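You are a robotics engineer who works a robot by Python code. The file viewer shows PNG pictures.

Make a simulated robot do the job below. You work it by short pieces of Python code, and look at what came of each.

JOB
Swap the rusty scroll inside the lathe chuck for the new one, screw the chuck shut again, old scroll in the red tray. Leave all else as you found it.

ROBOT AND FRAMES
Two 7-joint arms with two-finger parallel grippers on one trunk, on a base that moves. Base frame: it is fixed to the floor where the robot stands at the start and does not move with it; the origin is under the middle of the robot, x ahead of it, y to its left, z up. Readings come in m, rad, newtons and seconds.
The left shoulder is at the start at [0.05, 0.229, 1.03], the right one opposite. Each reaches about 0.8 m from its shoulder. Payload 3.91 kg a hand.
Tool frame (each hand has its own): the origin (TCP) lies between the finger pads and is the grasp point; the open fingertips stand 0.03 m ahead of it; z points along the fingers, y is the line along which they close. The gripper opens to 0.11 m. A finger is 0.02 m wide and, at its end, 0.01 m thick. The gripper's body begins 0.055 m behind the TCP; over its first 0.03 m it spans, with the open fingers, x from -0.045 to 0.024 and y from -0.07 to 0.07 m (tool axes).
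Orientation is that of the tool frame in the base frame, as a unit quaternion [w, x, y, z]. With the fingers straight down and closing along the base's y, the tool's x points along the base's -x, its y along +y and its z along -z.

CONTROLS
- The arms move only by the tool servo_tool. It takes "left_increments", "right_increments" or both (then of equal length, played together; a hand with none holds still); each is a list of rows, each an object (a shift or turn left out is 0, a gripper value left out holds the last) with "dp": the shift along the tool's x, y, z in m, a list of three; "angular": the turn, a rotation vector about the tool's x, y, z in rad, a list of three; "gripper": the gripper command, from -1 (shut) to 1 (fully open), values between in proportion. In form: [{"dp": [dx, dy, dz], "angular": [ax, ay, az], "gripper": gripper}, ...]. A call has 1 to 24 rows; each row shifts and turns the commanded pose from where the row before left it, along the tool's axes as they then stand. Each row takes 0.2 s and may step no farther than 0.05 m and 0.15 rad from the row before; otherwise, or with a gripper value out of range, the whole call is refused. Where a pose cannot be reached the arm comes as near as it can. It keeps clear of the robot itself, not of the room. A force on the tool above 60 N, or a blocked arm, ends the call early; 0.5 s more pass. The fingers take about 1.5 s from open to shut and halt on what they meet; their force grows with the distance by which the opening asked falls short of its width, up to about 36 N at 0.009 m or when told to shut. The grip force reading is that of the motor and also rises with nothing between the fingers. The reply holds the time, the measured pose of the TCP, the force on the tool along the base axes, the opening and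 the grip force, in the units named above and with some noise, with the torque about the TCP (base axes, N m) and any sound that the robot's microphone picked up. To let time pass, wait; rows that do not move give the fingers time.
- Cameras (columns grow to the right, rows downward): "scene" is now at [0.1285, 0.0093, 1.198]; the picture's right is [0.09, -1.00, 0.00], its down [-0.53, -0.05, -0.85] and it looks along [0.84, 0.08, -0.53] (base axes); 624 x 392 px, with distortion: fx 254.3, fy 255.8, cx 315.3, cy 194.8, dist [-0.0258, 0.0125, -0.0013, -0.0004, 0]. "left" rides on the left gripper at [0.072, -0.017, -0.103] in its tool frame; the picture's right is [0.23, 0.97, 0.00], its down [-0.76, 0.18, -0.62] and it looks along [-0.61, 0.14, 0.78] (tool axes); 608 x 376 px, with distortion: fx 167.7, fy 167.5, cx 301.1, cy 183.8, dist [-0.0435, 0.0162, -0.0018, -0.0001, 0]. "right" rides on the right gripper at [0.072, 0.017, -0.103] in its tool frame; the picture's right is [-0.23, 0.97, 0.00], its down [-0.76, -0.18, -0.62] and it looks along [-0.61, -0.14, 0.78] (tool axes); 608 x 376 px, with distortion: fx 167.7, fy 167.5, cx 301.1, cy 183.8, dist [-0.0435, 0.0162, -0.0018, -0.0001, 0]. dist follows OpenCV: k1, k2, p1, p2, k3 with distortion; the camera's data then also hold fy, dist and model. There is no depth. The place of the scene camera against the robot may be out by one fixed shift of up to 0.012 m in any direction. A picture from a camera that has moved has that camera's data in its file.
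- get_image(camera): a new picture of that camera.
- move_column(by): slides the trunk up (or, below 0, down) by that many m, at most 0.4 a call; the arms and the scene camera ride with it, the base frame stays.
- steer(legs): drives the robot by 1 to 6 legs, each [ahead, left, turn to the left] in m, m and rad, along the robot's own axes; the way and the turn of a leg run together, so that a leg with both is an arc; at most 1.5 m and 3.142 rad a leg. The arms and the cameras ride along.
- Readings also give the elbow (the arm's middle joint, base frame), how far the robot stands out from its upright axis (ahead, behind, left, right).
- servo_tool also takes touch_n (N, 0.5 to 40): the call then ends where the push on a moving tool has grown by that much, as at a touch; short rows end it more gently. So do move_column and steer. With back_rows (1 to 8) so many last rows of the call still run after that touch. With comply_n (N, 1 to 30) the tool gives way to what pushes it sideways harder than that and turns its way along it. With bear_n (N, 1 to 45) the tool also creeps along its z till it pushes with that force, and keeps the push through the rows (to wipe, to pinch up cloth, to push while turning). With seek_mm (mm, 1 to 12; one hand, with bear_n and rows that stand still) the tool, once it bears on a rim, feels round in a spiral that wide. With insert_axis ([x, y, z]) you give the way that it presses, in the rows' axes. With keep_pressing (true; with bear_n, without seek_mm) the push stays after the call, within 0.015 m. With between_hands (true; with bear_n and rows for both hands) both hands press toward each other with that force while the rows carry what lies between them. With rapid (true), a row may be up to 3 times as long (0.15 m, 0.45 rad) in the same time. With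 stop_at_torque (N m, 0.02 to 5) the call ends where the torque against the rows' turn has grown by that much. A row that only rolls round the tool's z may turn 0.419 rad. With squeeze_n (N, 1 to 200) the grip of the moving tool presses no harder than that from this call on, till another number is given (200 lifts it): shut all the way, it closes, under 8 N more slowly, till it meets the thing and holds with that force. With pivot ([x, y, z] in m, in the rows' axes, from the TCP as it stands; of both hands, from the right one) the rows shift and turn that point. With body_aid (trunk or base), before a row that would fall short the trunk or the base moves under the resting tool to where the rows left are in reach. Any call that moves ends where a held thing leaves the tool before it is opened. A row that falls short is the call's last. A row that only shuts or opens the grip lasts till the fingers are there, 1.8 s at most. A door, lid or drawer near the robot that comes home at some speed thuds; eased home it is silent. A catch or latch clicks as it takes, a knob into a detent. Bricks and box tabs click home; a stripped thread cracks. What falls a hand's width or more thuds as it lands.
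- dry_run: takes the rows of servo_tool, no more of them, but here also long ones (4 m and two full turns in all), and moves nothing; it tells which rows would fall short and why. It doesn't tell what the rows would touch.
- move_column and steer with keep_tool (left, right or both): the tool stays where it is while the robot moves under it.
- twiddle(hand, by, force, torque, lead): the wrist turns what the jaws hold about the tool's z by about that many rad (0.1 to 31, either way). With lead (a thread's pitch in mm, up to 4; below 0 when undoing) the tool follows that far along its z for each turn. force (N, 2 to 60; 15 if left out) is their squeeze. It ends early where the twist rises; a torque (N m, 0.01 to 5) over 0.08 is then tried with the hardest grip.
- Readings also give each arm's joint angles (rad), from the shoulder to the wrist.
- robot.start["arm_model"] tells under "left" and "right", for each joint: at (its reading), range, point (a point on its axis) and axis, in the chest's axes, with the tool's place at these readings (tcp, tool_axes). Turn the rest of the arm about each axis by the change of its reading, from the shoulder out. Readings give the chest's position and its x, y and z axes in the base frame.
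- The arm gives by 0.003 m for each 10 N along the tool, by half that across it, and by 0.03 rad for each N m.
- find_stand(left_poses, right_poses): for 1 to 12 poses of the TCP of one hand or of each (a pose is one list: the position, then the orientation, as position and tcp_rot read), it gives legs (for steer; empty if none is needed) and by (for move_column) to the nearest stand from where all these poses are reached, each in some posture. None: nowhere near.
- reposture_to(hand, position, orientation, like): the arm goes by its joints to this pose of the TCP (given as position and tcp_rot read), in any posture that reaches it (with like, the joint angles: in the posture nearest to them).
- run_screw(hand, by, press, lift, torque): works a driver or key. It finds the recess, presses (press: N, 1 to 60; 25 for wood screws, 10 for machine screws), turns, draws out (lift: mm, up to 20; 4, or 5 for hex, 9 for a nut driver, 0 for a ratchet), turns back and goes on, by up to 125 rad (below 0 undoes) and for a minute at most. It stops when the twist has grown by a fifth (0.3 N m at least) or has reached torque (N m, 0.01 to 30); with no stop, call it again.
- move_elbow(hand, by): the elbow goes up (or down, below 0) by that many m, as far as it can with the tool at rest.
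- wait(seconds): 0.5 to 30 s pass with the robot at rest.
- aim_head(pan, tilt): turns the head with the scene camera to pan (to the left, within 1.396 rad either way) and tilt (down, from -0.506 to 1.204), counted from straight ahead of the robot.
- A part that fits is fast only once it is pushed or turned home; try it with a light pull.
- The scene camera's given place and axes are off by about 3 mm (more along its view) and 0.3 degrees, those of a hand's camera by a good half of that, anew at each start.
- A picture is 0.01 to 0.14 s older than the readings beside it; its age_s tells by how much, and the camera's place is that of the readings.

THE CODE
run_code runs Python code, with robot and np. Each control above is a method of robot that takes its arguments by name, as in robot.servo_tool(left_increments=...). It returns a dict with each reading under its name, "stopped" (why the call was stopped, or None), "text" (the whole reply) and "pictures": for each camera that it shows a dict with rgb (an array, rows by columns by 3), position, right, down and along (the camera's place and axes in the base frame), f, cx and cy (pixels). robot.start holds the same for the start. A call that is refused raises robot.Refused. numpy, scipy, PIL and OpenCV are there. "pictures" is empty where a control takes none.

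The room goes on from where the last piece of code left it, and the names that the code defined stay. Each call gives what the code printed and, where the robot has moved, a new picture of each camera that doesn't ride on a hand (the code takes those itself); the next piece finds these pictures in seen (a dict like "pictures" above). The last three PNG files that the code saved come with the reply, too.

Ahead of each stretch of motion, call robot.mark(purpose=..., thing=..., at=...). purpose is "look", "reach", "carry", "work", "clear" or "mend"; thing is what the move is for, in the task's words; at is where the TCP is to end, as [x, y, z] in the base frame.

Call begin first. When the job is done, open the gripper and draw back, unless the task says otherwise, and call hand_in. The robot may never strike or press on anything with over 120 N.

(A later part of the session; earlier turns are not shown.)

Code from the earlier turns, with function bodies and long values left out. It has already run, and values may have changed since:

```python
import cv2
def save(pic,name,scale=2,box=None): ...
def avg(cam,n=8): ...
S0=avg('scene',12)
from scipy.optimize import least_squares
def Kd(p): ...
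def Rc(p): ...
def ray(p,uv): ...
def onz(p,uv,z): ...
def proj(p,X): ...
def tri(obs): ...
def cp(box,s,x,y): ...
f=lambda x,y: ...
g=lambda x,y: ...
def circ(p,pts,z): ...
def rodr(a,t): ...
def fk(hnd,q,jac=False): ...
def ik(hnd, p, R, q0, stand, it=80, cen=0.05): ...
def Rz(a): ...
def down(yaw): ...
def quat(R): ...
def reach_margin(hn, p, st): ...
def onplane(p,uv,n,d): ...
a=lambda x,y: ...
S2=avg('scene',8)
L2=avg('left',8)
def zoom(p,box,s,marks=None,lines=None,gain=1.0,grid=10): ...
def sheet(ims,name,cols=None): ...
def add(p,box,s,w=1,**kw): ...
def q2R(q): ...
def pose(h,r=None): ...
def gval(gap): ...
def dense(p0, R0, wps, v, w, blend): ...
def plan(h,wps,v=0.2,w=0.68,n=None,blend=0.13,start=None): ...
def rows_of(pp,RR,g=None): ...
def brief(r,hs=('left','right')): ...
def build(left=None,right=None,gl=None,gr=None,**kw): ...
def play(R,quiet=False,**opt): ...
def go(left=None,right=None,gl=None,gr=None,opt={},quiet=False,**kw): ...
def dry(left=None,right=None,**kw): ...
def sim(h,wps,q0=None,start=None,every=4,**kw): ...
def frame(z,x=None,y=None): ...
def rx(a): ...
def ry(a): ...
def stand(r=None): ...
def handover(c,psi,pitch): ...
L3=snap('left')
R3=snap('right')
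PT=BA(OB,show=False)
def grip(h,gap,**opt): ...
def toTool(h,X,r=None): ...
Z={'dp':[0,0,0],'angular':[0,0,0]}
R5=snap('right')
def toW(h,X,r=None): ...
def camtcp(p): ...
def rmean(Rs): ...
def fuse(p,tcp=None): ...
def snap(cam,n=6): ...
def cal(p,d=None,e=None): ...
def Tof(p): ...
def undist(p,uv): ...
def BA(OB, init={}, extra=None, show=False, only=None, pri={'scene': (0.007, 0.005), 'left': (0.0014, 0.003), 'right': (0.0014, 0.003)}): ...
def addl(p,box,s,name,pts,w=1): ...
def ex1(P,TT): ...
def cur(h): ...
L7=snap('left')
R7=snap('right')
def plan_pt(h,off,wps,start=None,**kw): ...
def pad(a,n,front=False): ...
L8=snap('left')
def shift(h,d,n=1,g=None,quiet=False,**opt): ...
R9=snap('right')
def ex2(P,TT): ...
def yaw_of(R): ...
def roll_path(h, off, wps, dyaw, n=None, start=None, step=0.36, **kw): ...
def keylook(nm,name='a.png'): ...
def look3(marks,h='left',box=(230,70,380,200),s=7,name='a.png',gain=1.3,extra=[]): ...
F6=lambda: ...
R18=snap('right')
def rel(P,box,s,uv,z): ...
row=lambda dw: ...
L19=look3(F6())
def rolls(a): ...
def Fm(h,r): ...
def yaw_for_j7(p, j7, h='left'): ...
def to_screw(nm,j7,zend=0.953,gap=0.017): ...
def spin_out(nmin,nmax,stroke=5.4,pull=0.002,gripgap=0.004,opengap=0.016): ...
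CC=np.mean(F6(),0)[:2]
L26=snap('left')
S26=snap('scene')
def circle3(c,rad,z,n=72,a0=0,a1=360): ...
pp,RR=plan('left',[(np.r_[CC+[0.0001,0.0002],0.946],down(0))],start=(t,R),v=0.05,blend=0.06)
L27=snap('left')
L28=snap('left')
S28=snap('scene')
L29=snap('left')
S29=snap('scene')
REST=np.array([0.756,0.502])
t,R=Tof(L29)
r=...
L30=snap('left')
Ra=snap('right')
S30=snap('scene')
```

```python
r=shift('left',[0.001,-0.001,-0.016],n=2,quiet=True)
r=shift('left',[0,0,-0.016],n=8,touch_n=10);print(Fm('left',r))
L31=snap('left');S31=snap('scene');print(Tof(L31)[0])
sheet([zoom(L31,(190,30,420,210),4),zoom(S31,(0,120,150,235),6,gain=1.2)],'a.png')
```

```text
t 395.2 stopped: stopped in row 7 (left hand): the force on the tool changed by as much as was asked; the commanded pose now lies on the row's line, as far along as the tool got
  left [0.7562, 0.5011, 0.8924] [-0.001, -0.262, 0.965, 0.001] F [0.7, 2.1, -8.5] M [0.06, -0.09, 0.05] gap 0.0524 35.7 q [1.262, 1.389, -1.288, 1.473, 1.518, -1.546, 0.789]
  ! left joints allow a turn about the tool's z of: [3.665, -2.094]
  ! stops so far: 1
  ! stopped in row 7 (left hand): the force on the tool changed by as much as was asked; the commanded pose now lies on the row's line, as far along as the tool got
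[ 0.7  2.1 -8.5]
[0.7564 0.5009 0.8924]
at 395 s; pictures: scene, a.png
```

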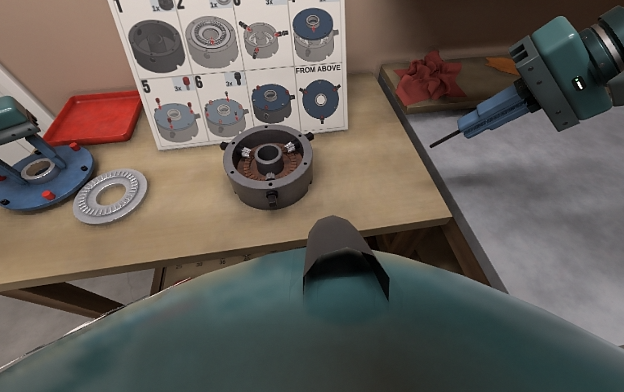

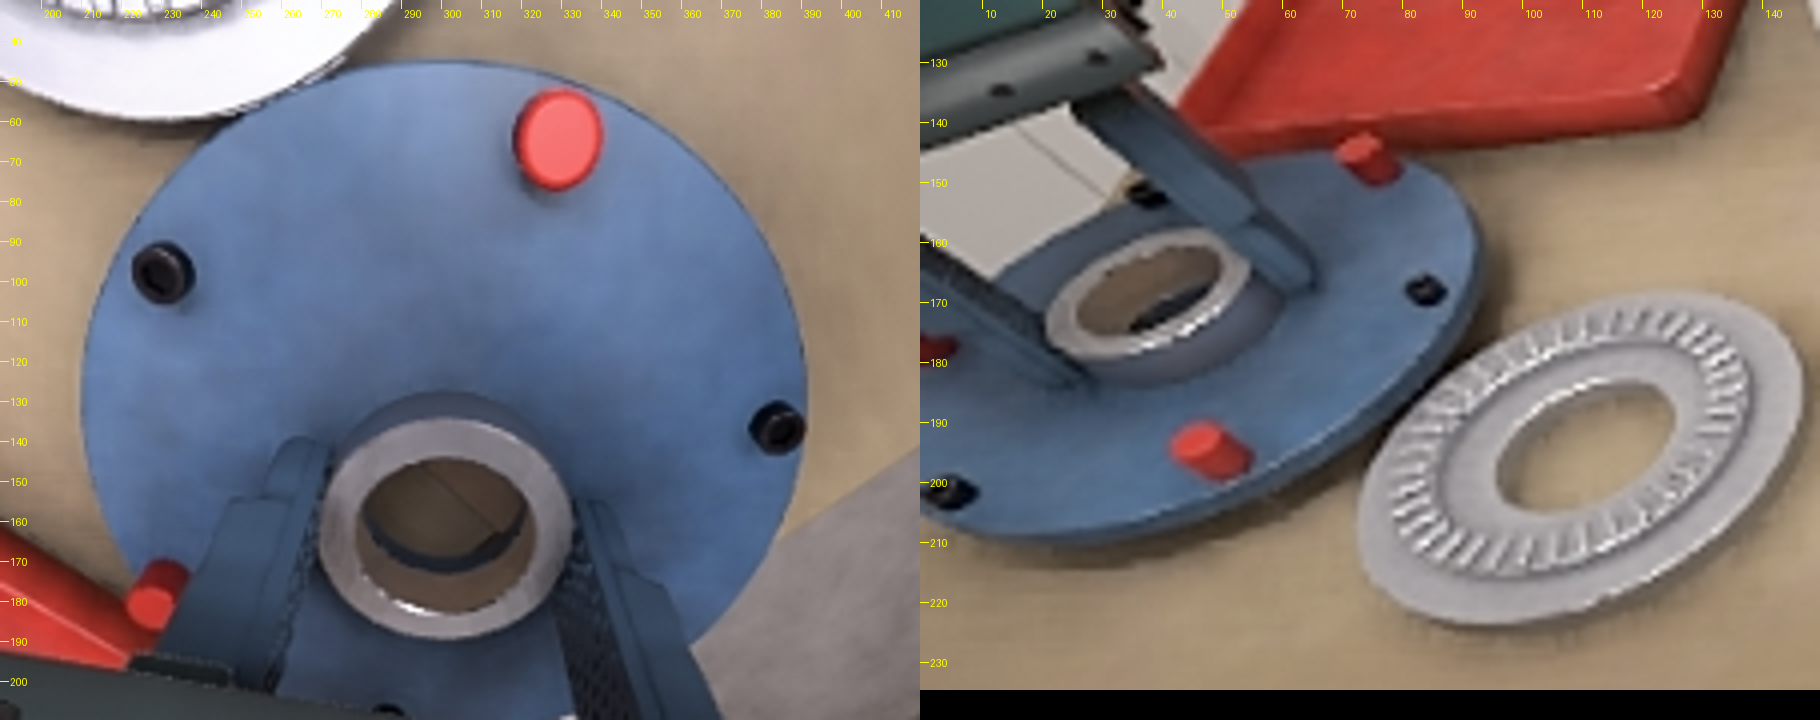

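```python
r=shift('left',[0,0.0003,-0.0022],quiet=True);print(r['left_wrist_force'])
robot.mark(purpose='clear',thing='chuck cover',at=[REST[0],REST[1],0.94])
r=grip('left',0.066)
L32=snap('left');COVER_REST=Tof(L32);print(COVER_REST[0])
f=lambda x,y:cp((0,0),2.5,x,y)
print('sheet TL',tri([(cal(R18),f(1412,207)),(cal(R3),f(1043,252)),(cal(S0),cp((240,62),10,58,62))]))
print('sheet BR',tri([(cal(R18),f(833,390)),(cal(L3),f(1018,316)),(cal(S2),f(869,323))]))
sheet([zoom(L32,(190,30,420,210),4),zoom(L26,(295,0,355,75),9,gain=1.5),zoom(R9,(220,65,265,120),11,gain=1.8)],'a.png')
sheet([zoom(L8,(160,105,205,145),14,gain=1.8),zoom(L2,(262,90,297,120),18,gain=1.8),zoom(R5,(235,62,265,92),18,gain=1.8)],'b.png')
```

```text
[1.2, -0.2, -6.8]
t 397.8 stopped: None
  left [0.7562, 0.5008, 0.8904] [-0.003, -0.262, 0.965, 0.0] F [0.9, -0.7, -0.5] M [-0.01, -0.01, 0.04] gap 0.0663 0.2 q [1.257, 1.386, -1.286, 1.463, 1.518, -1.545, 0.78]
  ! left joints allow a turn about the tool's z of: [3.665, -2.094]
  ! stops so far: 1
[0.7561 0.5009 0.891 ]
sheet TL (array([0.9547, 0.3063, 1.1031]), [array([ 0.34, -0.56]), array([-0.14,  0.44]), array([-0.12, -0.08])])
sheet BR (array([ 0.7993, -0.1122,  0.844 ]), [array([-0.07,  0.04]), array([ 0.22, -0.54]), array([ 0.11, -0.16])])
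at 398 s; pictures: scene, a.png, b.png
```

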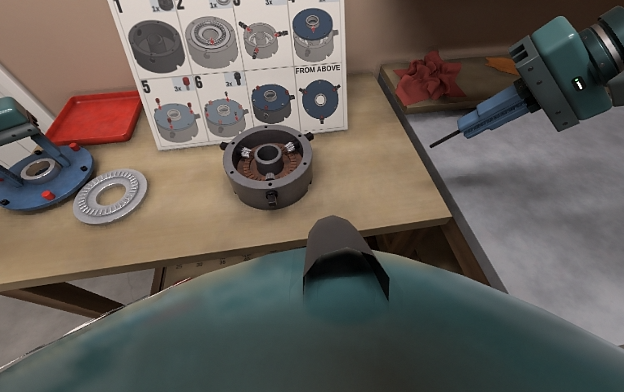

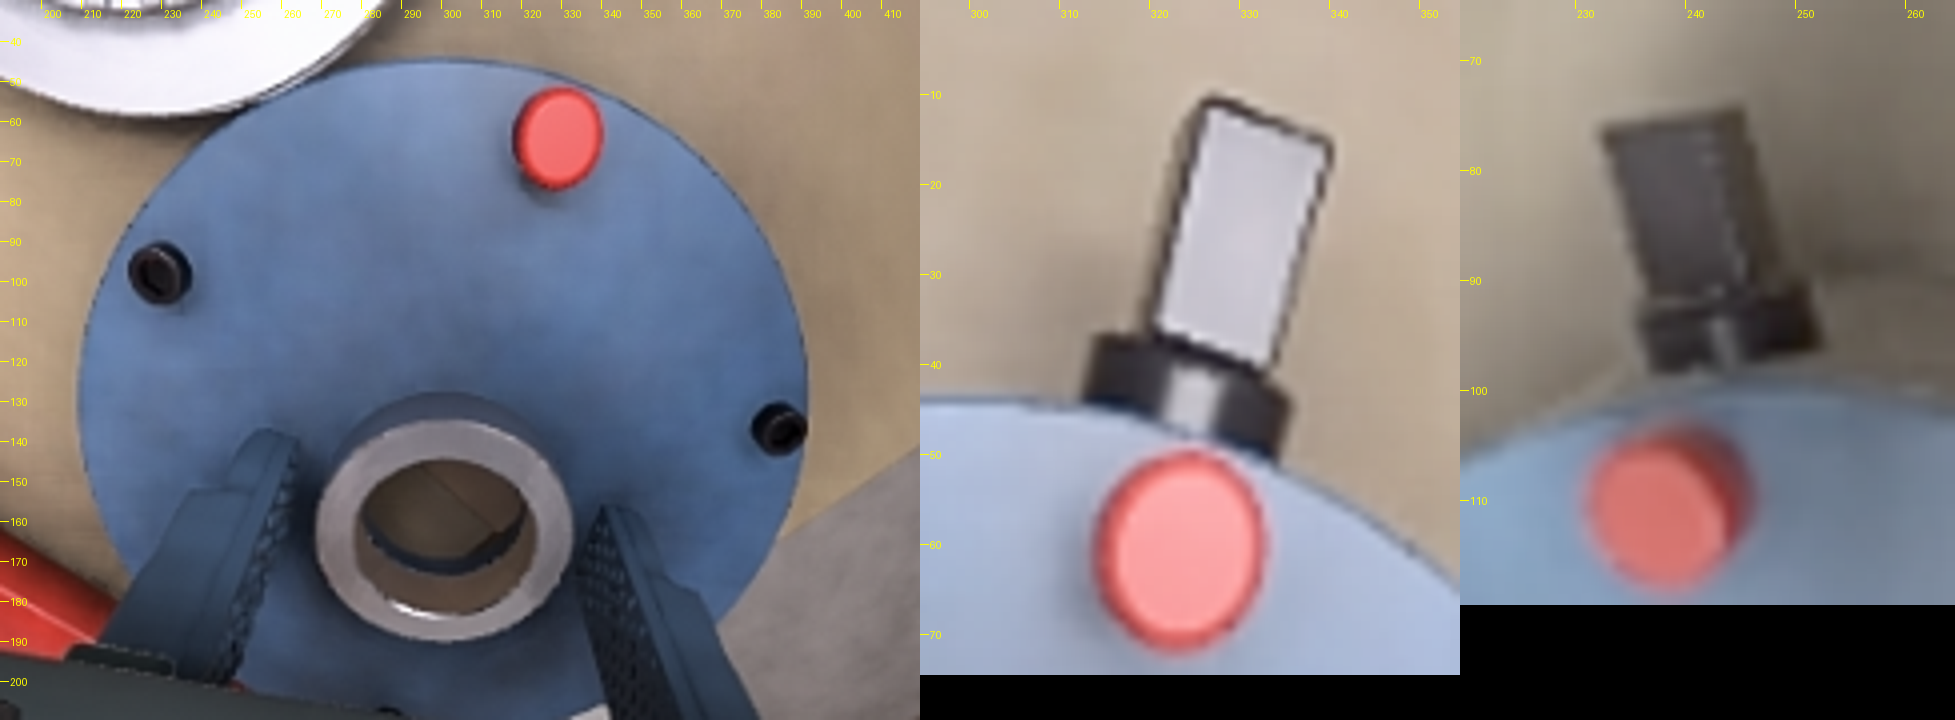

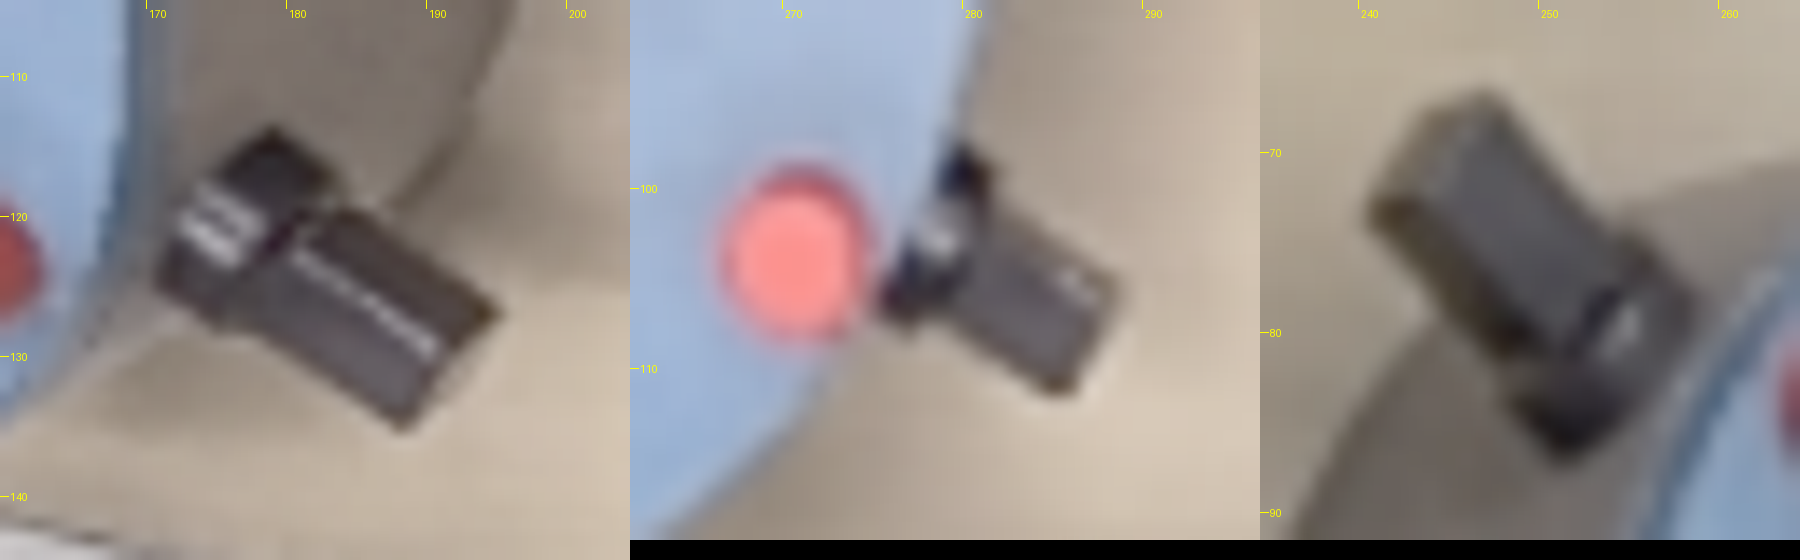

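```python
TH={k:np.degrees(np.arctan2(*(PT['p'+k][:2]-CC)[::-1])) for k in 'FLR'};print(TH)
TH0=np.mean([TH['F']-180,TH['L']-60,TH['R']+60]);TH={'F':180+TH0,'L':60+TH0,'R':-60+TH0};print(TH0)
def pp3(k,r_,t_,z):
    a=np.radians(TH[k]);return np.array([CC[0]+r_*np.cos(a)-t_*np.sin(a),CC[1]+r_*np.sin(a)+t_*np.cos(a),z])
obs=[(L26,(295,0),9,(284,93),'F',1,1,1),(L26,(295,0),9,(417,142),'F',1,-1,1),(L26,(295,0),9,(227,329),'F',0,1,1),(L26,(295,0),9,(359,375),'F',0,-1,1),
 (R5,(235,62),18,(230,90),'F',1,-1,1),(R5,(235,62),18,(145,195),'F',1,1,1),(R5,(235,62),18,(105,218),'F',1,1,-1),
 (L8,(160,105),14,(442,358),'L',1,1,1),(L8,(160,105),14,(403,435),'L',1,-1,1),(L8,(160,105),14,(503,315),'L',1,1,-1),
 (R9,(220,65),11,(138,127),'R',1,1,1),(R9,(220,65),11,(283,105),'R',1,-1,-1)]
def res(x): return np.concatenate([proj(cal(p),pp3(k,x[2] if e else x[3],s_*x[1],x[0]+v*x[1]))[0]-cp(b,s,*uu) for p,b,s,uu,k,e,s_,v in obs])
s=least_squares(res,[0.889,0.005,0.10,0.085],x_scale=0.001);print('za,w,r1,r0',s.x,s.fun.round(1))
ZA=s.x[0]
# finger profile
P=L19;t,R=Tof(P);c=cal(P)
for uu in [(345,560),(340,628),(292,632),(270,700),(222,900),(440,600),(425,800),(670,580),(686,690),(738,715),(790,900)]:
    o,v=ray(c,cp((230,70),7,*uu));o=(o-t)@R;v=v@R
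    print(uu,[((o+v*(x-o[0])/v[0])*1e3).round(1) for x in (0.008,0.010)])
sheet([zoom(L8,(300,68,398,165),12)],'a.png')
sheet([zoom(L30,(130,0,320,70),9)],'b.png')
```

```text
{'F': np.float64(179.5791230031562), 'L': np.float64(59.496995140568536), 'R': np.float64(-60.669200032970146)}
-0.5310272964151324
za,w,r1,r0 [0.8912 0.0057 0.1013 0.0861] [-1.2 -0.8 -1.4 -0.8 -1.3 -0.3 -2.2 -0.7  0.4 -0.6  1.2 -0.2 -0.5 -0.4 -0.1 -0.6 -0.6 -0.1 -0.1 -0.6 -0.2  0.5  0.   0.1]
(345, 560) [array([  8. , -19.9,  19.5]), array([ 10. , -19.8,  15.8])]
(340, 628) [array([  8. , -18.9,   4.6]), array([ 10. , -18.8,   1.3])]
(292, 632) [array([  8. , -23.6,   1.9]), array([ 10. , -23.4,  -1.3])]
(270, 700) [array([  8. , -23.9, -10.8]), array([ 10. , -23.7, -13.6])]
(222, 900) [array([  8. , -23.4, -38. ]), array([ 10. , -23.2, -40. ])]
(440, 600) [array([ 8. , -8.6, 14.9]), array([10. , -8.8, 11.2])]
(425, 800) [array([  8. ,  -8.5, -21.4]), array([ 10. ,  -8.7, -23.9])]
(670, 580) [array([ 8. , 20.9, 32.5]), array([10. , 19.7, 28.3])]
(686, 690) [array([ 8. , 19.6,  6.3]), array([10. , 18.5,  2.9])]
(738, 715) [array([ 8. , 25.3,  3.3]), array([10. , 23.9,  0. ])]
(790, 900) [array([  8. ,  25.3, -26.2]), array([ 10. ,  24. , -28.5])]
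at 398 s; pictures: a.png, b.png
```

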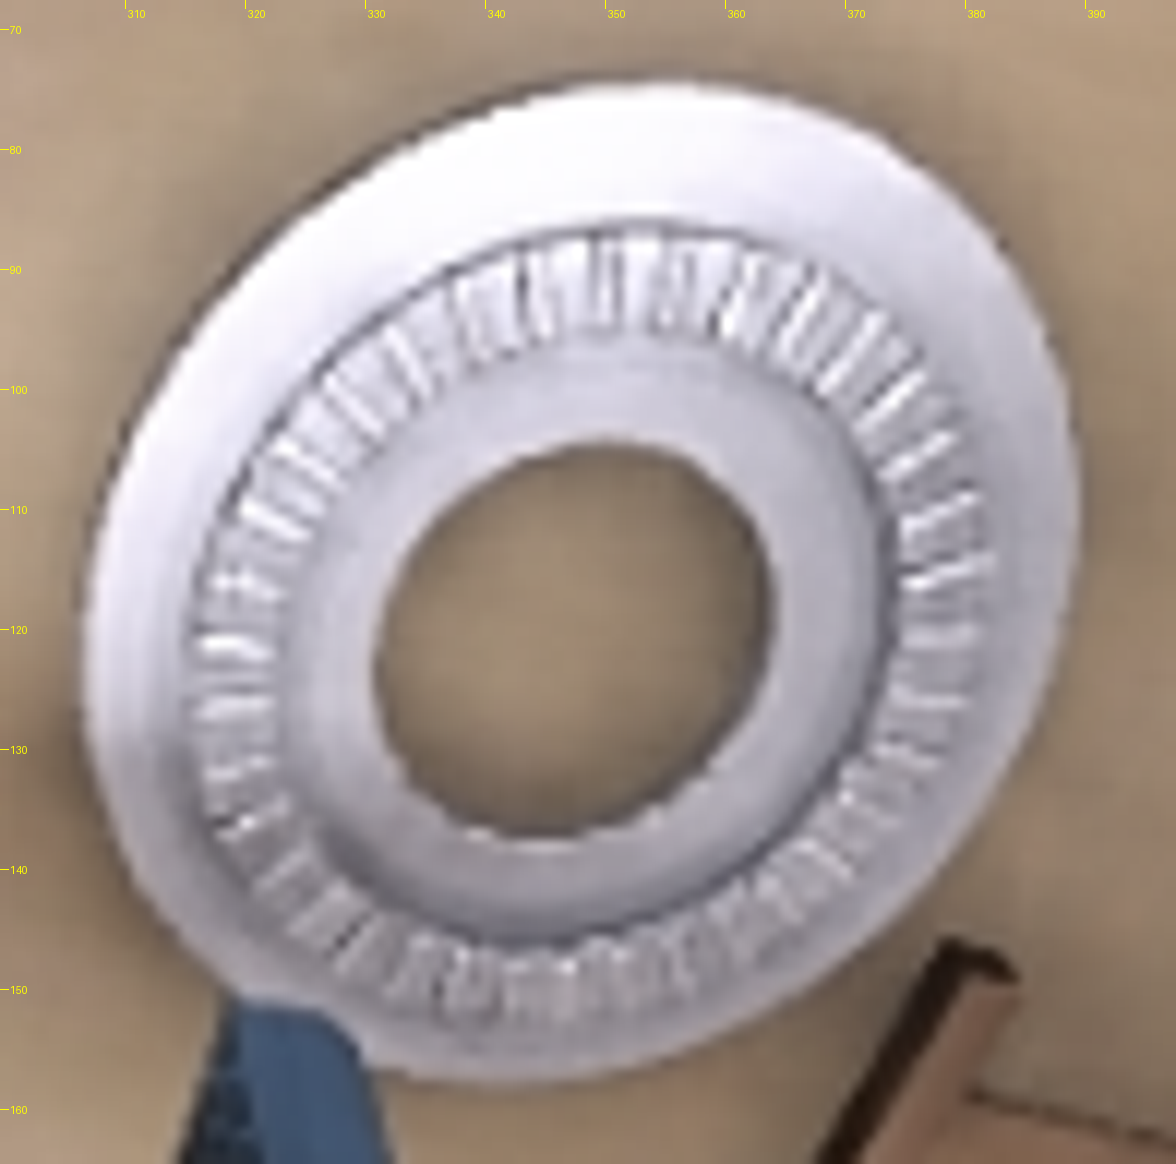

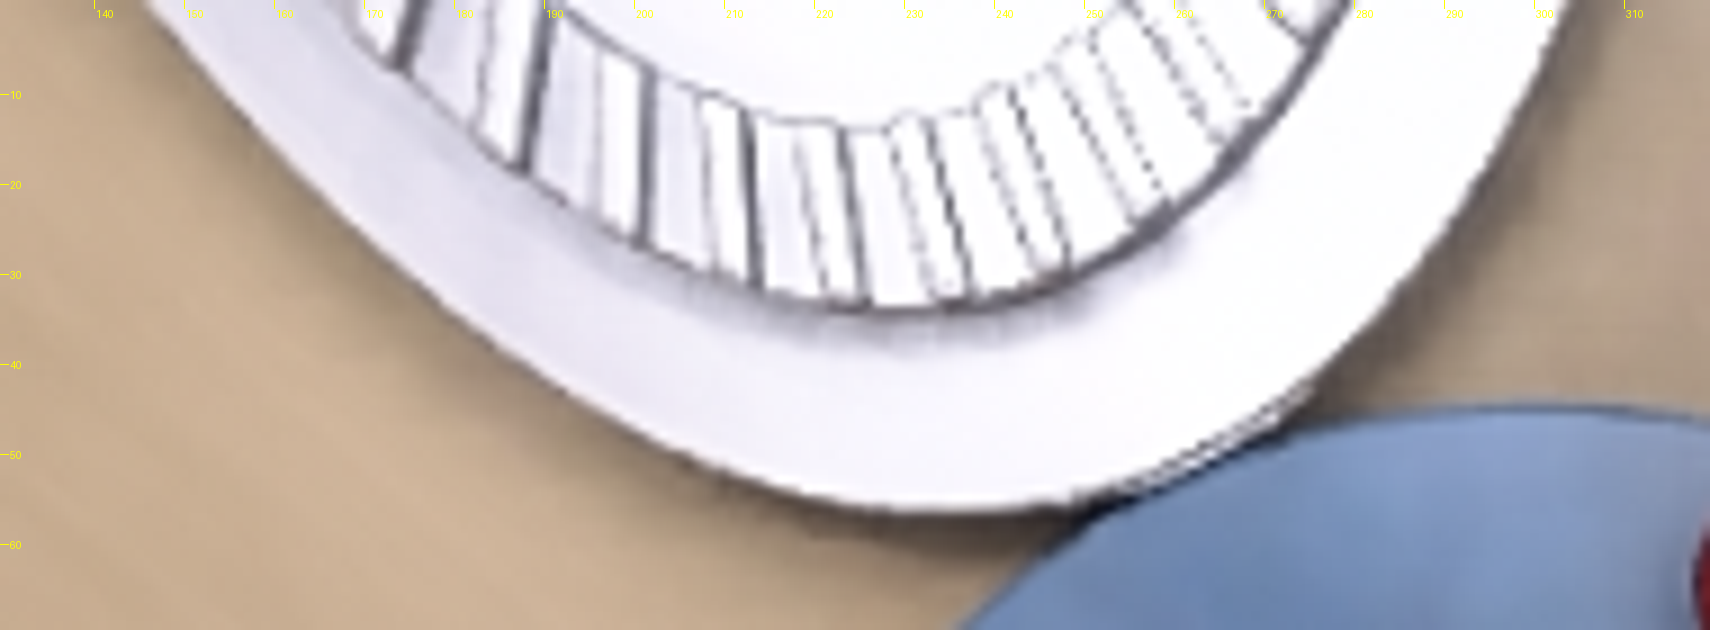

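```python
RG=0.0975
def pin_pose(k,r_=RG,dz=0,t_=0): return (pp3(k,r_,t_,ZA+0.0245+dz),down(TH[k] if k!='F' else TH[k]-360))
robot.mark(purpose='reach',thing='rear left pinion',at=pin_pose('L')[0].tolist())
t,R=COVER_REST
pp,RR=plan('left',[(t+[0,0,0.05],R),(np.array([0.745,0.22,0.965]),pin_pose('L')[1]),pin_pose('L',dz=0.025)],start=(t,R),v=0.18,blend=0.13)
rows=rows_of(pp,RR)
for i,x in enumerate(rows): x['gripper']=gval(0.066 if i<3 else 0.024)
r=play({'left_increments':rows})
L33=snap('left');S33=snap('scene');R33=snap('right');print(Tof(L33)[0],pin_pose('L',dz=0.025)[0])
sq=lambda k,dr=0:[pp3(k,r_+dr,s_*0.0055,ZA+0.0055) for r_ in (0.0861,0.1013) for s_ in (-1,1)]
save(L33,'a.png',2.5)
sheet([zoom(L33,(200,0,430,190),8,gain=1.3,marks=proj(cal(L33),sq('L')+sq('F')+sq('R')))],'b.png')
```

```text
t 400.8 stopped: None
  left [0.7392, 0.1542, 0.9388] [0.002, -0.494, 0.869, -0.001] F [-0.1, -0.5, -0.2] M [0.04, 0.02, 0.0] gap 0.0243 0.0 q [1.405, 0.728, -1.285, 1.751, 1.477, -1.765, 2.211]
  ! left joints allow a turn about the tool's z of: [5.061, -0.698]
  ! stops so far: 1
[0.7393 0.1539 0.9383] [0.7409 0.1536 0.9407]
at 401 s; pictures: scene, a.png, b.png
```

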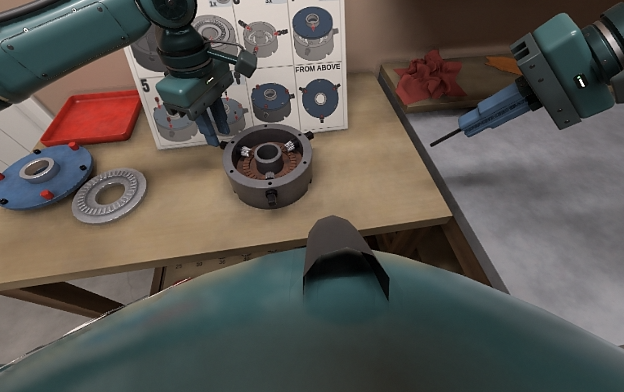

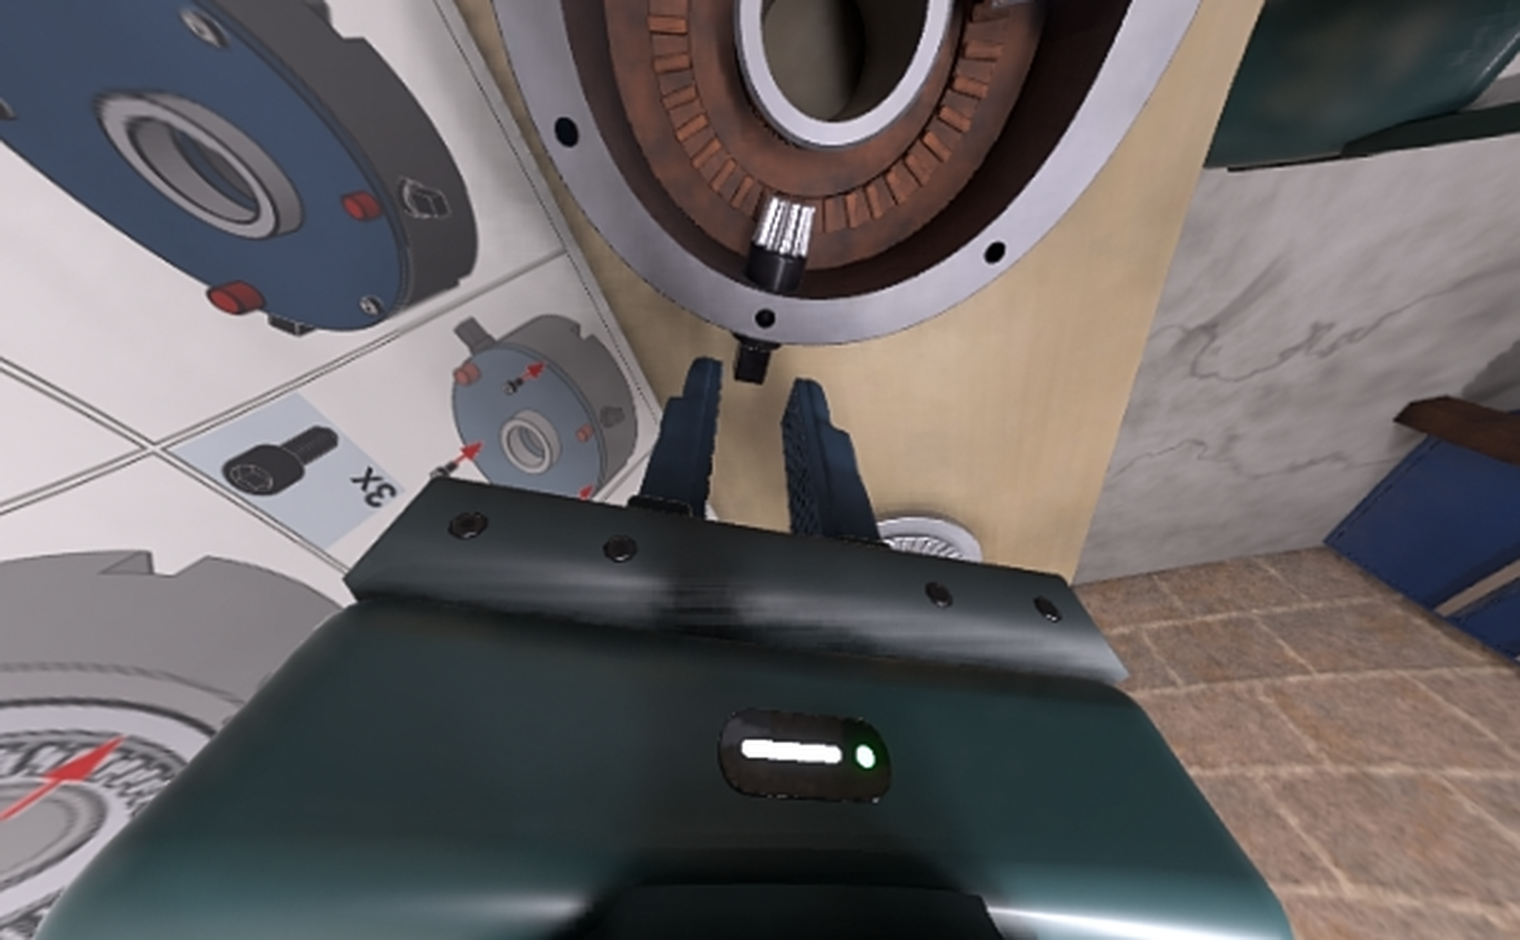

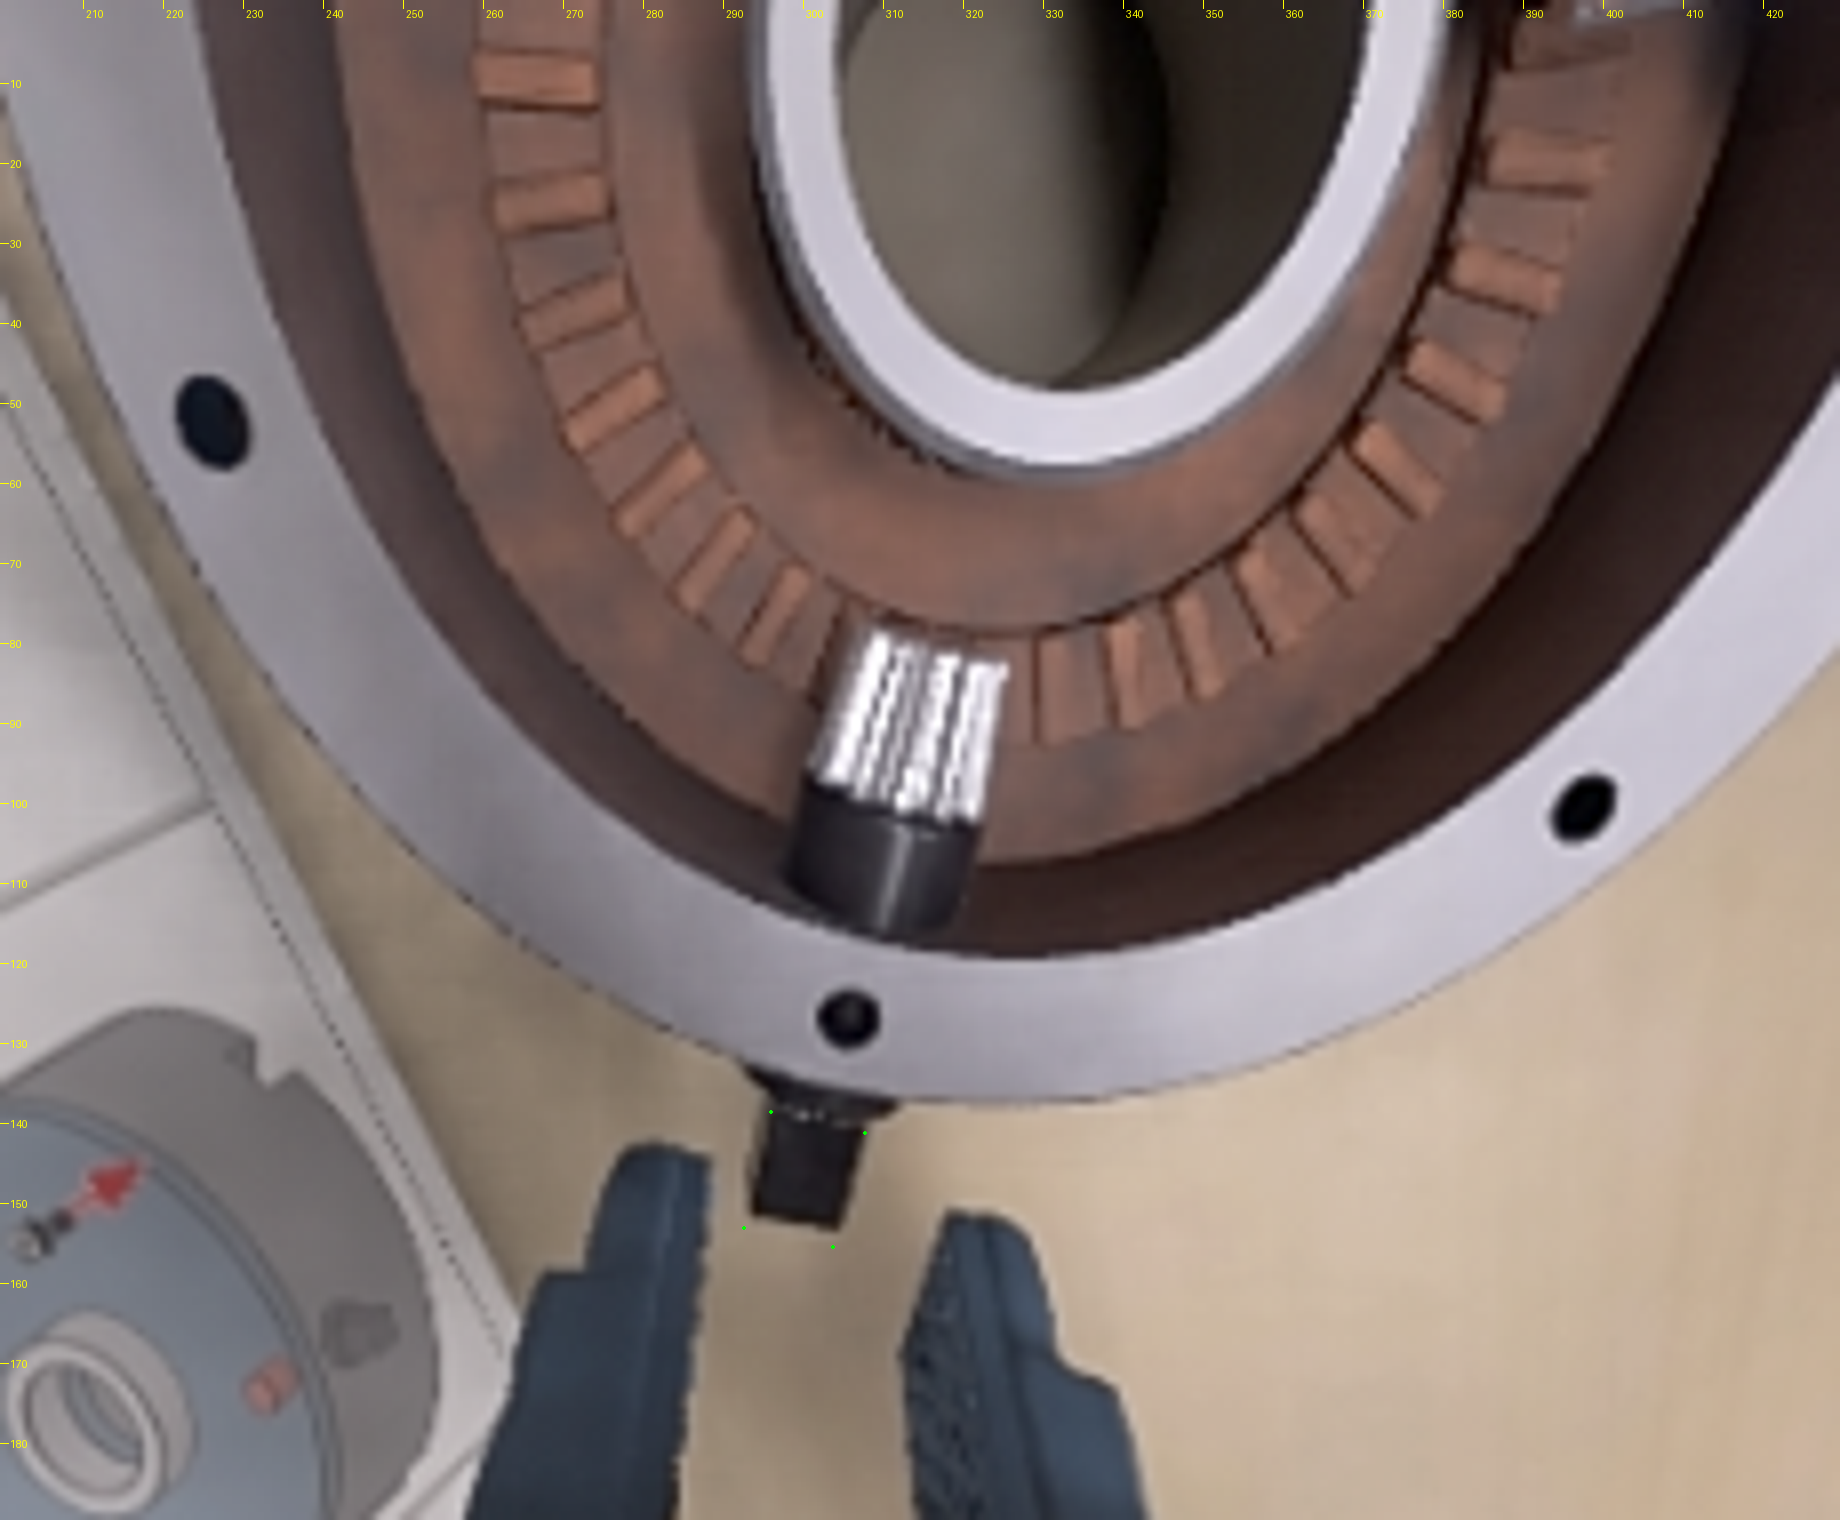

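```python
from scipy.ndimage import map_coordinates
def projn(c,X):
    Xc=(np.atleast_2d(X)-c['position'])@np.array([c['right'],c['down'],c['along']]).T
    x=Xc[:,0]/Xc[:,2];y=Xc[:,1]/Xc[:,2];k1,k2,p1,p2,_=c['dist'];r2=x*x+y*y;d=1+k1*r2+k2*r2*r2
    return np.c_[(x*d+2*p1*x*y+p2*(r2+2*x*x))*c['f']+c['cx'],(y*d+p1*(r2+2*y*y)+2*p2*x*y)*c['fy']+c['cy']]
def edges(P,c,rad,z,n=90,rng=3,chan=(0.33,0.33,0.33),sign=0,thr=6,mask=None,a0=0,a1=360):
    C=cal(P);im=P['rgb'].astype(float)@np.array(chan)
    X=circle3(c,rad,z,n,a0,a1);u0=projn(C,X);u1=projn(C,circle3(c,rad+0.001,z,n,a0,a1));ut=projn(C,circle3(c,rad,z,n,a0+.2,a1+.2))
    out=[];s=np.arange(-rng,rng+.01,0.25);H,W=im.shape
    for i in range(n):
        t=ut[i]-u0[i];t/=np.linalg.norm(t);nn=np.array([t[1],-t[0]]);nn*=np.sign(nn@(u1[i]-u0[i]))
        if not(rng+1<u0[i][0]<W-rng-2 and rng+1<u0[i][1]<H-rng-2) or (mask and not mask(u0[i])): continue
        v=np.mean([map_coordinates(im,[u0[i][1]+s*nn[1]+k*t[1],u0[i][0]+s*nn[0]+k*t[0]],order=3,prefilter=False) for k in (-1,0,1)],0)
        gq=np.gradient(v,0.25);gq=np.abs(gq) if sign==0 else gq*sign;j=np.argmax(gq)
        if j in(0,len(s)-1) or gq[j]<thr: continue
        dd=0.5*(gq[j-1]-gq[j+1])/(gq[j-1]-2*gq[j]+gq[j+1]);out.append(u0[i]+(s[j]+dd*0.25)*nn)
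    return np.array(out).reshape(-1,2)
def rays(C,U):
    K,d=Kd(C);n=cv2.undistortPointsIter(np.array(U,float).reshape(-1,1,2),K,d,None,None,(cv2.TERM_CRITERIA_COUNT,30,0))[:,0]
    return np.c_[n,np.ones(len(n))]
def hit(C,N,z):
    v=N@np.array([C['right'],C['down'],C['along']]);return C['position']+v*((z-C['position'][2])/v[:,2])[:,None]
def blob(P,uv,rad=5):
    im=P['rgb'].astype(float).mean(2);u=np.array(uv,float)
    for _ in range(3):
        x0,y0=np.round(u).astype(int);R_=int(rad)+1
        if x0-R_<0 or y0-R_<0 or x0+R_>=im.shape[1] or y0+R_>=im.shape[0]: return None
        yy,xx=np.mgrid[y0-R_:y0+R_+1,x0-R_:x0+R_+1];v=im[yy,xx];m=np.hypot(xx-u[0],yy-u[1])<=rad
        hi=np.percentile(v[m],70);lo=v[m].min()
        if hi-lo<35: return None
        w=np.clip((hi-0.2*(hi-lo)-v)/(0.55*(hi-lo)),0,1)*m;u=np.array([(w*xx).sum(),(w*yy).sum()])/w.sum()
    return u
BODY=dict(z=0.906,ri=0.064,ro=0.0795,rb=0.072)
def holes(): return np.array([[CC[0]+BODY['rb']*np.cos(np.radians(TH0+60*i)),CC[1]+BODY['rb']*np.sin(np.radians(TH0+60*i)),BODY['z']] for i in range(6)])
def body_obs(P,mask=None):
    C=cal(P);hs=[]
    for i,(uu,ue) in enumerate(zip(projn(C,holes()),projn(C,holes()+[0.0045,0,0]))):
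        sc=P['f']/((holes()[i]-C['position'])@C['along'])
        if mask and not mask(uu): continue
        b=blob(P,uu,max(2.6,0.005*sc))
        if b is not None and np.linalg.norm(b-uu)<max(2.5,0.003*sc): hs.append((i,b))
    return dict(h=hs,i=edges(P,CC,BODY['ri'],BODY['z'],sign=1,mask=mask,thr=10),o=edges(P,CC,BODY['ro'],BODY['z'],chan=(-0.5,0,1.0),mask=mask,thr=5))
pics=[L33,S33,R33]
for it in range(2):
    O=[body_obs(p) for p in pics];N=[{k:rays(p,o[k]) for k in 'io'} for p,o in zip(pics,O)]
    def res(x):
        r=[]
        for k,(p,o) in enumerate(zip(pics,O)):
            e=x[4+6*k:10+6*k];C=cal(p,e=e);H=holes();H[:,2]=x[0];H[:,:2]=CC+(H[:,:2]-CC)*x[3]/BODY['rb']
            for i,b in o['h']: r+=list((projn(C,H[i])[0]-b)/0.2)
            for kk,rad in (('i',x[1]),('o',x[2])): r+=list((np.linalg.norm(hit(C,N[k][kk],x[0])[:,:2]-CC,axis=1)-rad)/0.0008)
            r+=list(e[:3]/0.0007)+list(e[3:]/0.0015)
        return np.array(r)
    s=least_squares(res,np.r_[BODY['z'],BODY['ri'],BODY['ro'],BODY['rb'],np.zeros(18)],loss='cauchy',x_scale=0.001)
    BODY=dict(zip(['z','ri','ro','rb'],s.x[:4]))
    for k,p in enumerate(pics): p['e']=s.x[4+6*k:10+6*k]
print(BODY,[p['e']*1e3 for p in pics],[[i for i,_ in o['h']] for o in O])
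sheet([zoom(L33,(190,0,490,150),4,marks=np.r_[O[0]['i'],O[0]['o'],[b for _,b in O[0]['h']]]),zoom(S33,(215,115,320,200),7,marks=np.r_[O[1]['i'],O[1]['o'],[b for _,b in O[1]['h']]])],'a.png')
```

```text
{'z': np.float64(0.9046903811407762), 'ri': np.float64(0.06374201626647347), 'ro': np.float64(0.07929906441032725), 'rb': np.float64(0.07203573017377038)} [array([ 0.25  ,  1.1103,  0.0757,  0.2644, -0.3914,  1.9814]), array([ 0.278 , -0.1412, -0.0119, -0.7153,  0.7264,  0.243 ]), array([ 0.3587, -0.2956, -0.0635, -0.4627, -1.3755,  0.0871])] [[0, 1, 2], [0, 1, 2, 3, 4, 5], [0, 1, 2, 3, 4, 5]]
at 401 s; pictures: a.png
```

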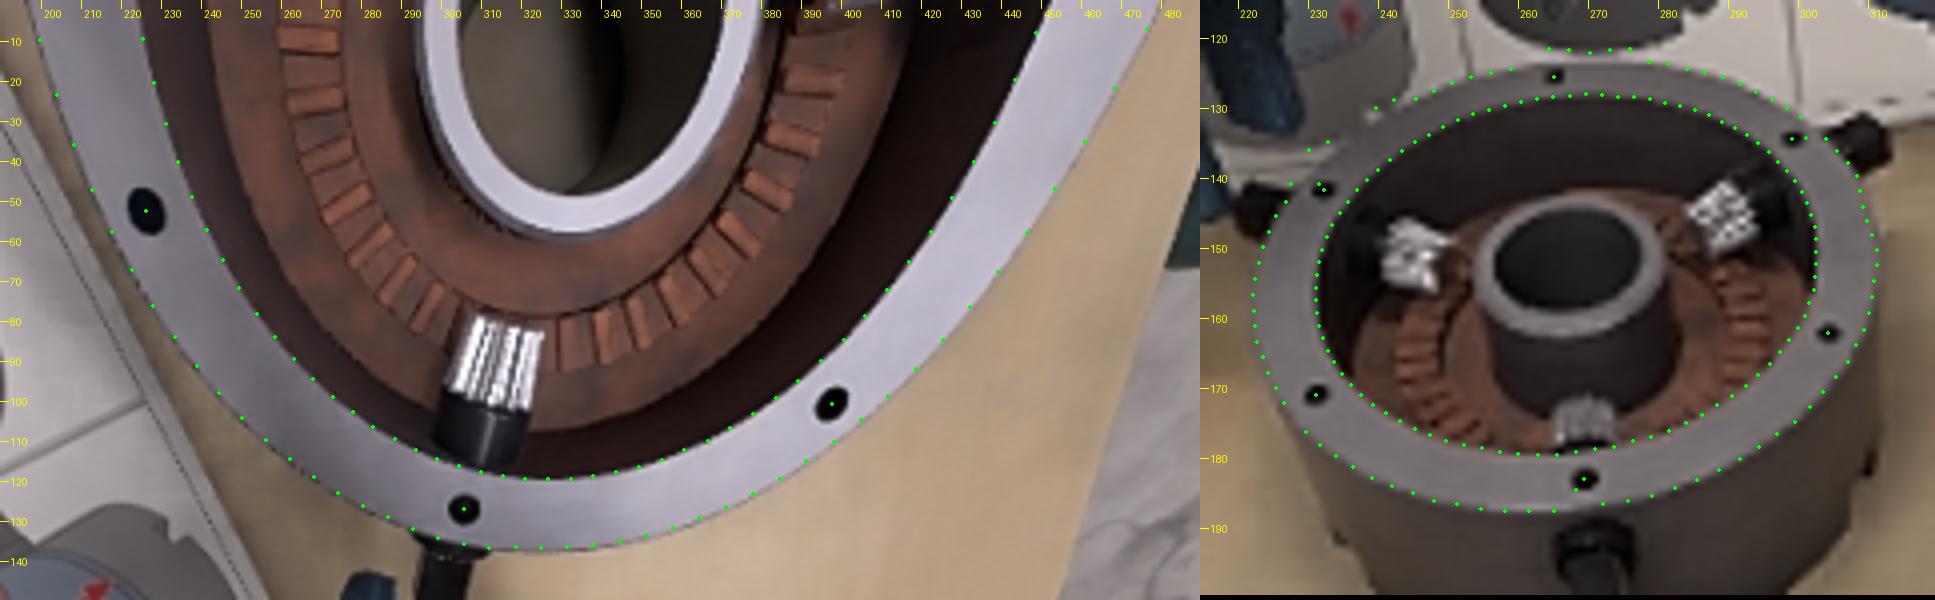

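```python
def loc(P,mask=None,show=True):
    for it in range(2):
        o=body_obs(P,mask);N={k:rays(P,o[k]) for k in 'io' if len(o[k])};H=holes()
        def res(e):
            C=cal(P,e=e);r=[]
            for i,b in o['h']: r+=list((projn(C,H[i])[0]-b)/0.2)
            for kk in N: r+=list((np.linalg.norm(hit(C,N[kk],BODY['z'])[:,:2]-CC,axis=1)-BODY['r'+kk])/0.0006)
            return np.r_[r,e[:3]/0.0008,e[3:]/0.0018]
        s=least_squares(res,P.get('e',np.zeros(6)),loss='cauchy',f_scale=1.5,x_scale=0.001);P['e']=s.x
    if show: print('loc e',(s.x*1e3).round(2),'holes',[i for i,_ in o['h']],len(o['i']),len(o['o']),'med',np.median(np.abs(s.fun)).round(2))
    return Tof(P) if 'T' in P else None
def polar(X,k):
    a=np.radians(TH[k]);d=np.array(X)[:2]-CC;return np.array([d@[np.cos(a),np.sin(a)],d@[-np.sin(a),np.cos(a)],X[2]])
b=lambda x,y:cp((200,0),8,x,y)
obs2=obs+[(L33,(200,0),8,(751,1216),'L',1,-1,1),(L33,(200,0),8,(839,1231),'L',1,1,1)]*2
def res(x): return np.concatenate([proj(cal(p),pp3(k,x[2] if e else x[3],s_*x[1],x[0]+v*x[1]))[0]-cp(b_,s,*uu) for p,b_,s,uu,k,e,s_,v in obs2])
s=least_squares(res,[0.889,0.005,0.10,0.085],x_scale=0.001);print('za,w,r1,r0',s.x,s.fun.round(1))
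for z in (0.868,0.872,0.876):
    print(z,'plate edge',[np.linalg.norm(onz(cal(L33),b(*uu),z)[:2]-CC).round(4) for uu in [(335,30),(420,400),(620,690),(1050,862),(1400,730),(1650,330)]])
for z in (0.876,0.880,0.884):
    print(z,'ring out',[np.linalg.norm(onz(cal(L33),b(*uu),z)[:2]-CC).round(4) for uu in [(472,75),(570,440),(745,665),(1040,743),(1430,505),(1608,165)]],'in',[np.linalg.norm(onz(cal(L33),b(*uu),z)[:2]-CC).round(4) for uu in [(598,85),(655,380),(800,570),(1045,640),(1375,425),(1490,160)]])
for z in (0.903,0.905): print(z,'hub',[np.linalg.norm(onz(cal(L33),b(*uu),z)[:2]-CC).round(4) for uu in [(752,30),(1060,484),(768,30),(1060,465),(835,30),(1060,390),(1370,20)]])
for z in (0.887,0.889,0.891): print(z,[polar(onz(cal(L33),b(*uu),z),'L').round(4) for uu in [(793,830),(978,860),(815,770),(862,632),(1008,665),(745,1067),(900,1103)]])
```

```text
za,w,r1,r0 [0.8908 0.0056 0.1012 0.0861] [-1.3 -0.4 -1.7 -0.5 -1.2 -0.2 -2.4 -0.7  0.2 -0.4  1.1 -0.1 -0.5 -0.3  0.  -0.8 -0.5 -0.4 -0.1 -0.7  0.1  0.6  0.1  0.2 -1.   0.1 -0.7  0.6 -1.   0.1 -0.7
  0.6]
0.868 plate edge [np.float64(0.0638), np.float64(0.0634), np.float64(0.062), np.float64(0.0645), np.float64(0.0684), np.float64(0.0645)]
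0.872 plate edge [np.float64(0.0627), np.float64(0.0625), np.float64(0.0613), np.float64(0.0634), np.float64(0.0668), np.float64(0.0627)]
0.876 plate edge [np.float64(0.0617), np.float64(0.0616), np.float64(0.0605), np.float64(0.0623), np.float64(0.0653), np.float64(0.0608)]
0.876 ring out [np.float64(0.0501), np.float64(0.0496), np.float64(0.0502), np.float64(0.0497), np.float64(0.0502), np.float64(0.0511)] in [np.float64(0.0392), np.float64(0.0398), np.float64(0.0397), np.float64(0.0398), np.float64(0.0407), np.float64(0.0404)]
0.88 ring out [np.float64(0.0494), np.float64(0.0491), np.float64(0.0497), np.float64(0.0489), np.float64(0.0489), np.float64(0.0494)] in [np.float64(0.0387), np.float64(0.0395), np.float64(0.0394), np.float64(0.0392), np.float64(0.0396), np.float64(0.039)]
0.884 ring out [np.float64(0.0486), np.float64(0.0485), np.float64(0.0491), np.float64(0.0482), np.float64(0.0475), np.float64(0.0477)] in [np.float64(0.0382), np.float64(0.0392), np.float64(0.0392), np.float64(0.0387), np.float64(0.0384), np.float64(0.0376)]
0.903 hub [np.float64(0.0247), np.float64(0.0251), np.float64(0.0236), np.float64(0.0238), np.float64(0.0187), np.float64(0.0188), np.float64(0.0197)]
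0.905 hub [np.float64(0.0246), np.float64(0.025), np.float64(0.0235), np.float64(0.0237), np.float64(0.0187), np.float64(0.0189), np.float64(0.0191)]
0.887 [array([ 0.0597, -0.009 ,  0.887 ]), array([0.058 , 0.0112, 0.887 ]), array([ 0.0534, -0.008 ,  0.887 ]), array([ 0.0402, -0.0064,  0.887 ]), array([0.0396, 0.0085, 0.887 ]), array([ 0.0866, -0.0087,  0.887 ]), array([0.0867, 0.0104, 0.887 ])]
0.889 [array([ 0.0592, -0.0091,  0.889 ]), array([0.0575, 0.0108, 0.889 ]), array([ 0.053 , -0.0081,  0.889 ]), array([ 0.04  , -0.0065,  0.889 ]), array([0.0394, 0.0082, 0.889 ]), array([ 0.0858, -0.0088,  0.889 ]), array([0.0859, 0.0101, 0.889 ])]
0.891 [array([ 0.0587, -0.0091,  0.891 ]), array([0.0571, 0.0105, 0.891 ]), array([ 0.0527, -0.0082,  0.891 ]), array([ 0.0398, -0.0066,  0.891 ]), array([0.0392, 0.0079, 0.891 ]), array([ 0.085 , -0.0089,  0.891 ]), array([0.0851, 0.0098, 0.891 ])]
at 401 s; pictures: none, as the robot has not moved
```

```python
t,R=Tof(R7);c=cal(L7)
for uu,y in [((286,453),0.0172),((415,522),0.0172),((436,523),0.0172),((302,487),0.0122),((405,540),0.0122),((264,655),0.0122),((372,702),0.0122),((340,250),0.0172),((368,10),0.0172),((640,10),0.0172),((540,250),0.0172)]:
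    o,v=ray(c,cp((240,0),5,*uu));o=(o-t)@R;v=v@R;print(uu,((o+v*(y-o[1])/v[1])*1e3).round(1))
ZA=0.890
t,R=Tof(L33)
pg,Rg=pin_pose('L',t_=0.0005)
pp,RR=plan('left',[(pg,Rg)],start=(t,R),v=0.06,blend=0.06)
r=play({'left_increments':rows_of(pp,RR)})
L34=snap('left');T=loc(L34);print(polar(T[0],'L'),yaw_of(T[1]),T[1][:,2])
sheet([zoom(L34,(240,60,380,200),8,gain=1.6,marks=proj(cal(L34),sq('L')))],'a.png')
```

```text
(286, 453) [-8.6 17.2  1.1]
(415, 522) [ 9.4 17.2  1.6]
(436, 523) [11.9 17.2  0.6]
(302, 487) [-7.8 12.2  6. ]
(405, 540) [ 7.5 12.2  6.2]
(264, 655) [-7.6 12.2 31. ]
(372, 702) [10.6 12.2 29.1]
(340, 250) [ -7.5  17.2 -19.5]
(368, 10) [ -9.9  17.2 -36.2]
(640, 10) [ 13.3  17.2 -41.5]
(540, 250) [ 12.4  17.2 -25.8]
t 402.1 stopped: None
  left [0.7412, 0.1532, 0.9132] [0.002, -0.493, 0.87, -0.002] F [0.0, 0.4, -1.5] M [-0.02, -0.02, -0.03] gap 0.0243 0.0 q [1.361, 0.726, -1.304, 1.744, 1.435, -1.719, 2.201]
  ! left joints allow a turn about the tool's z of: [5.061, -0.698]
  ! stops so far: 1
loc e [ 0.08 -0.45 -0.14  0.84 -0.95  1.36] holes [0, 1, 2] 44 45 med 0.45
[ 0.0968 -0.0004  0.9134] 59.205677177868814 [ 0.0059  0.0011 -1.    ]
at 402 s; pictures: scene, a.png
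```

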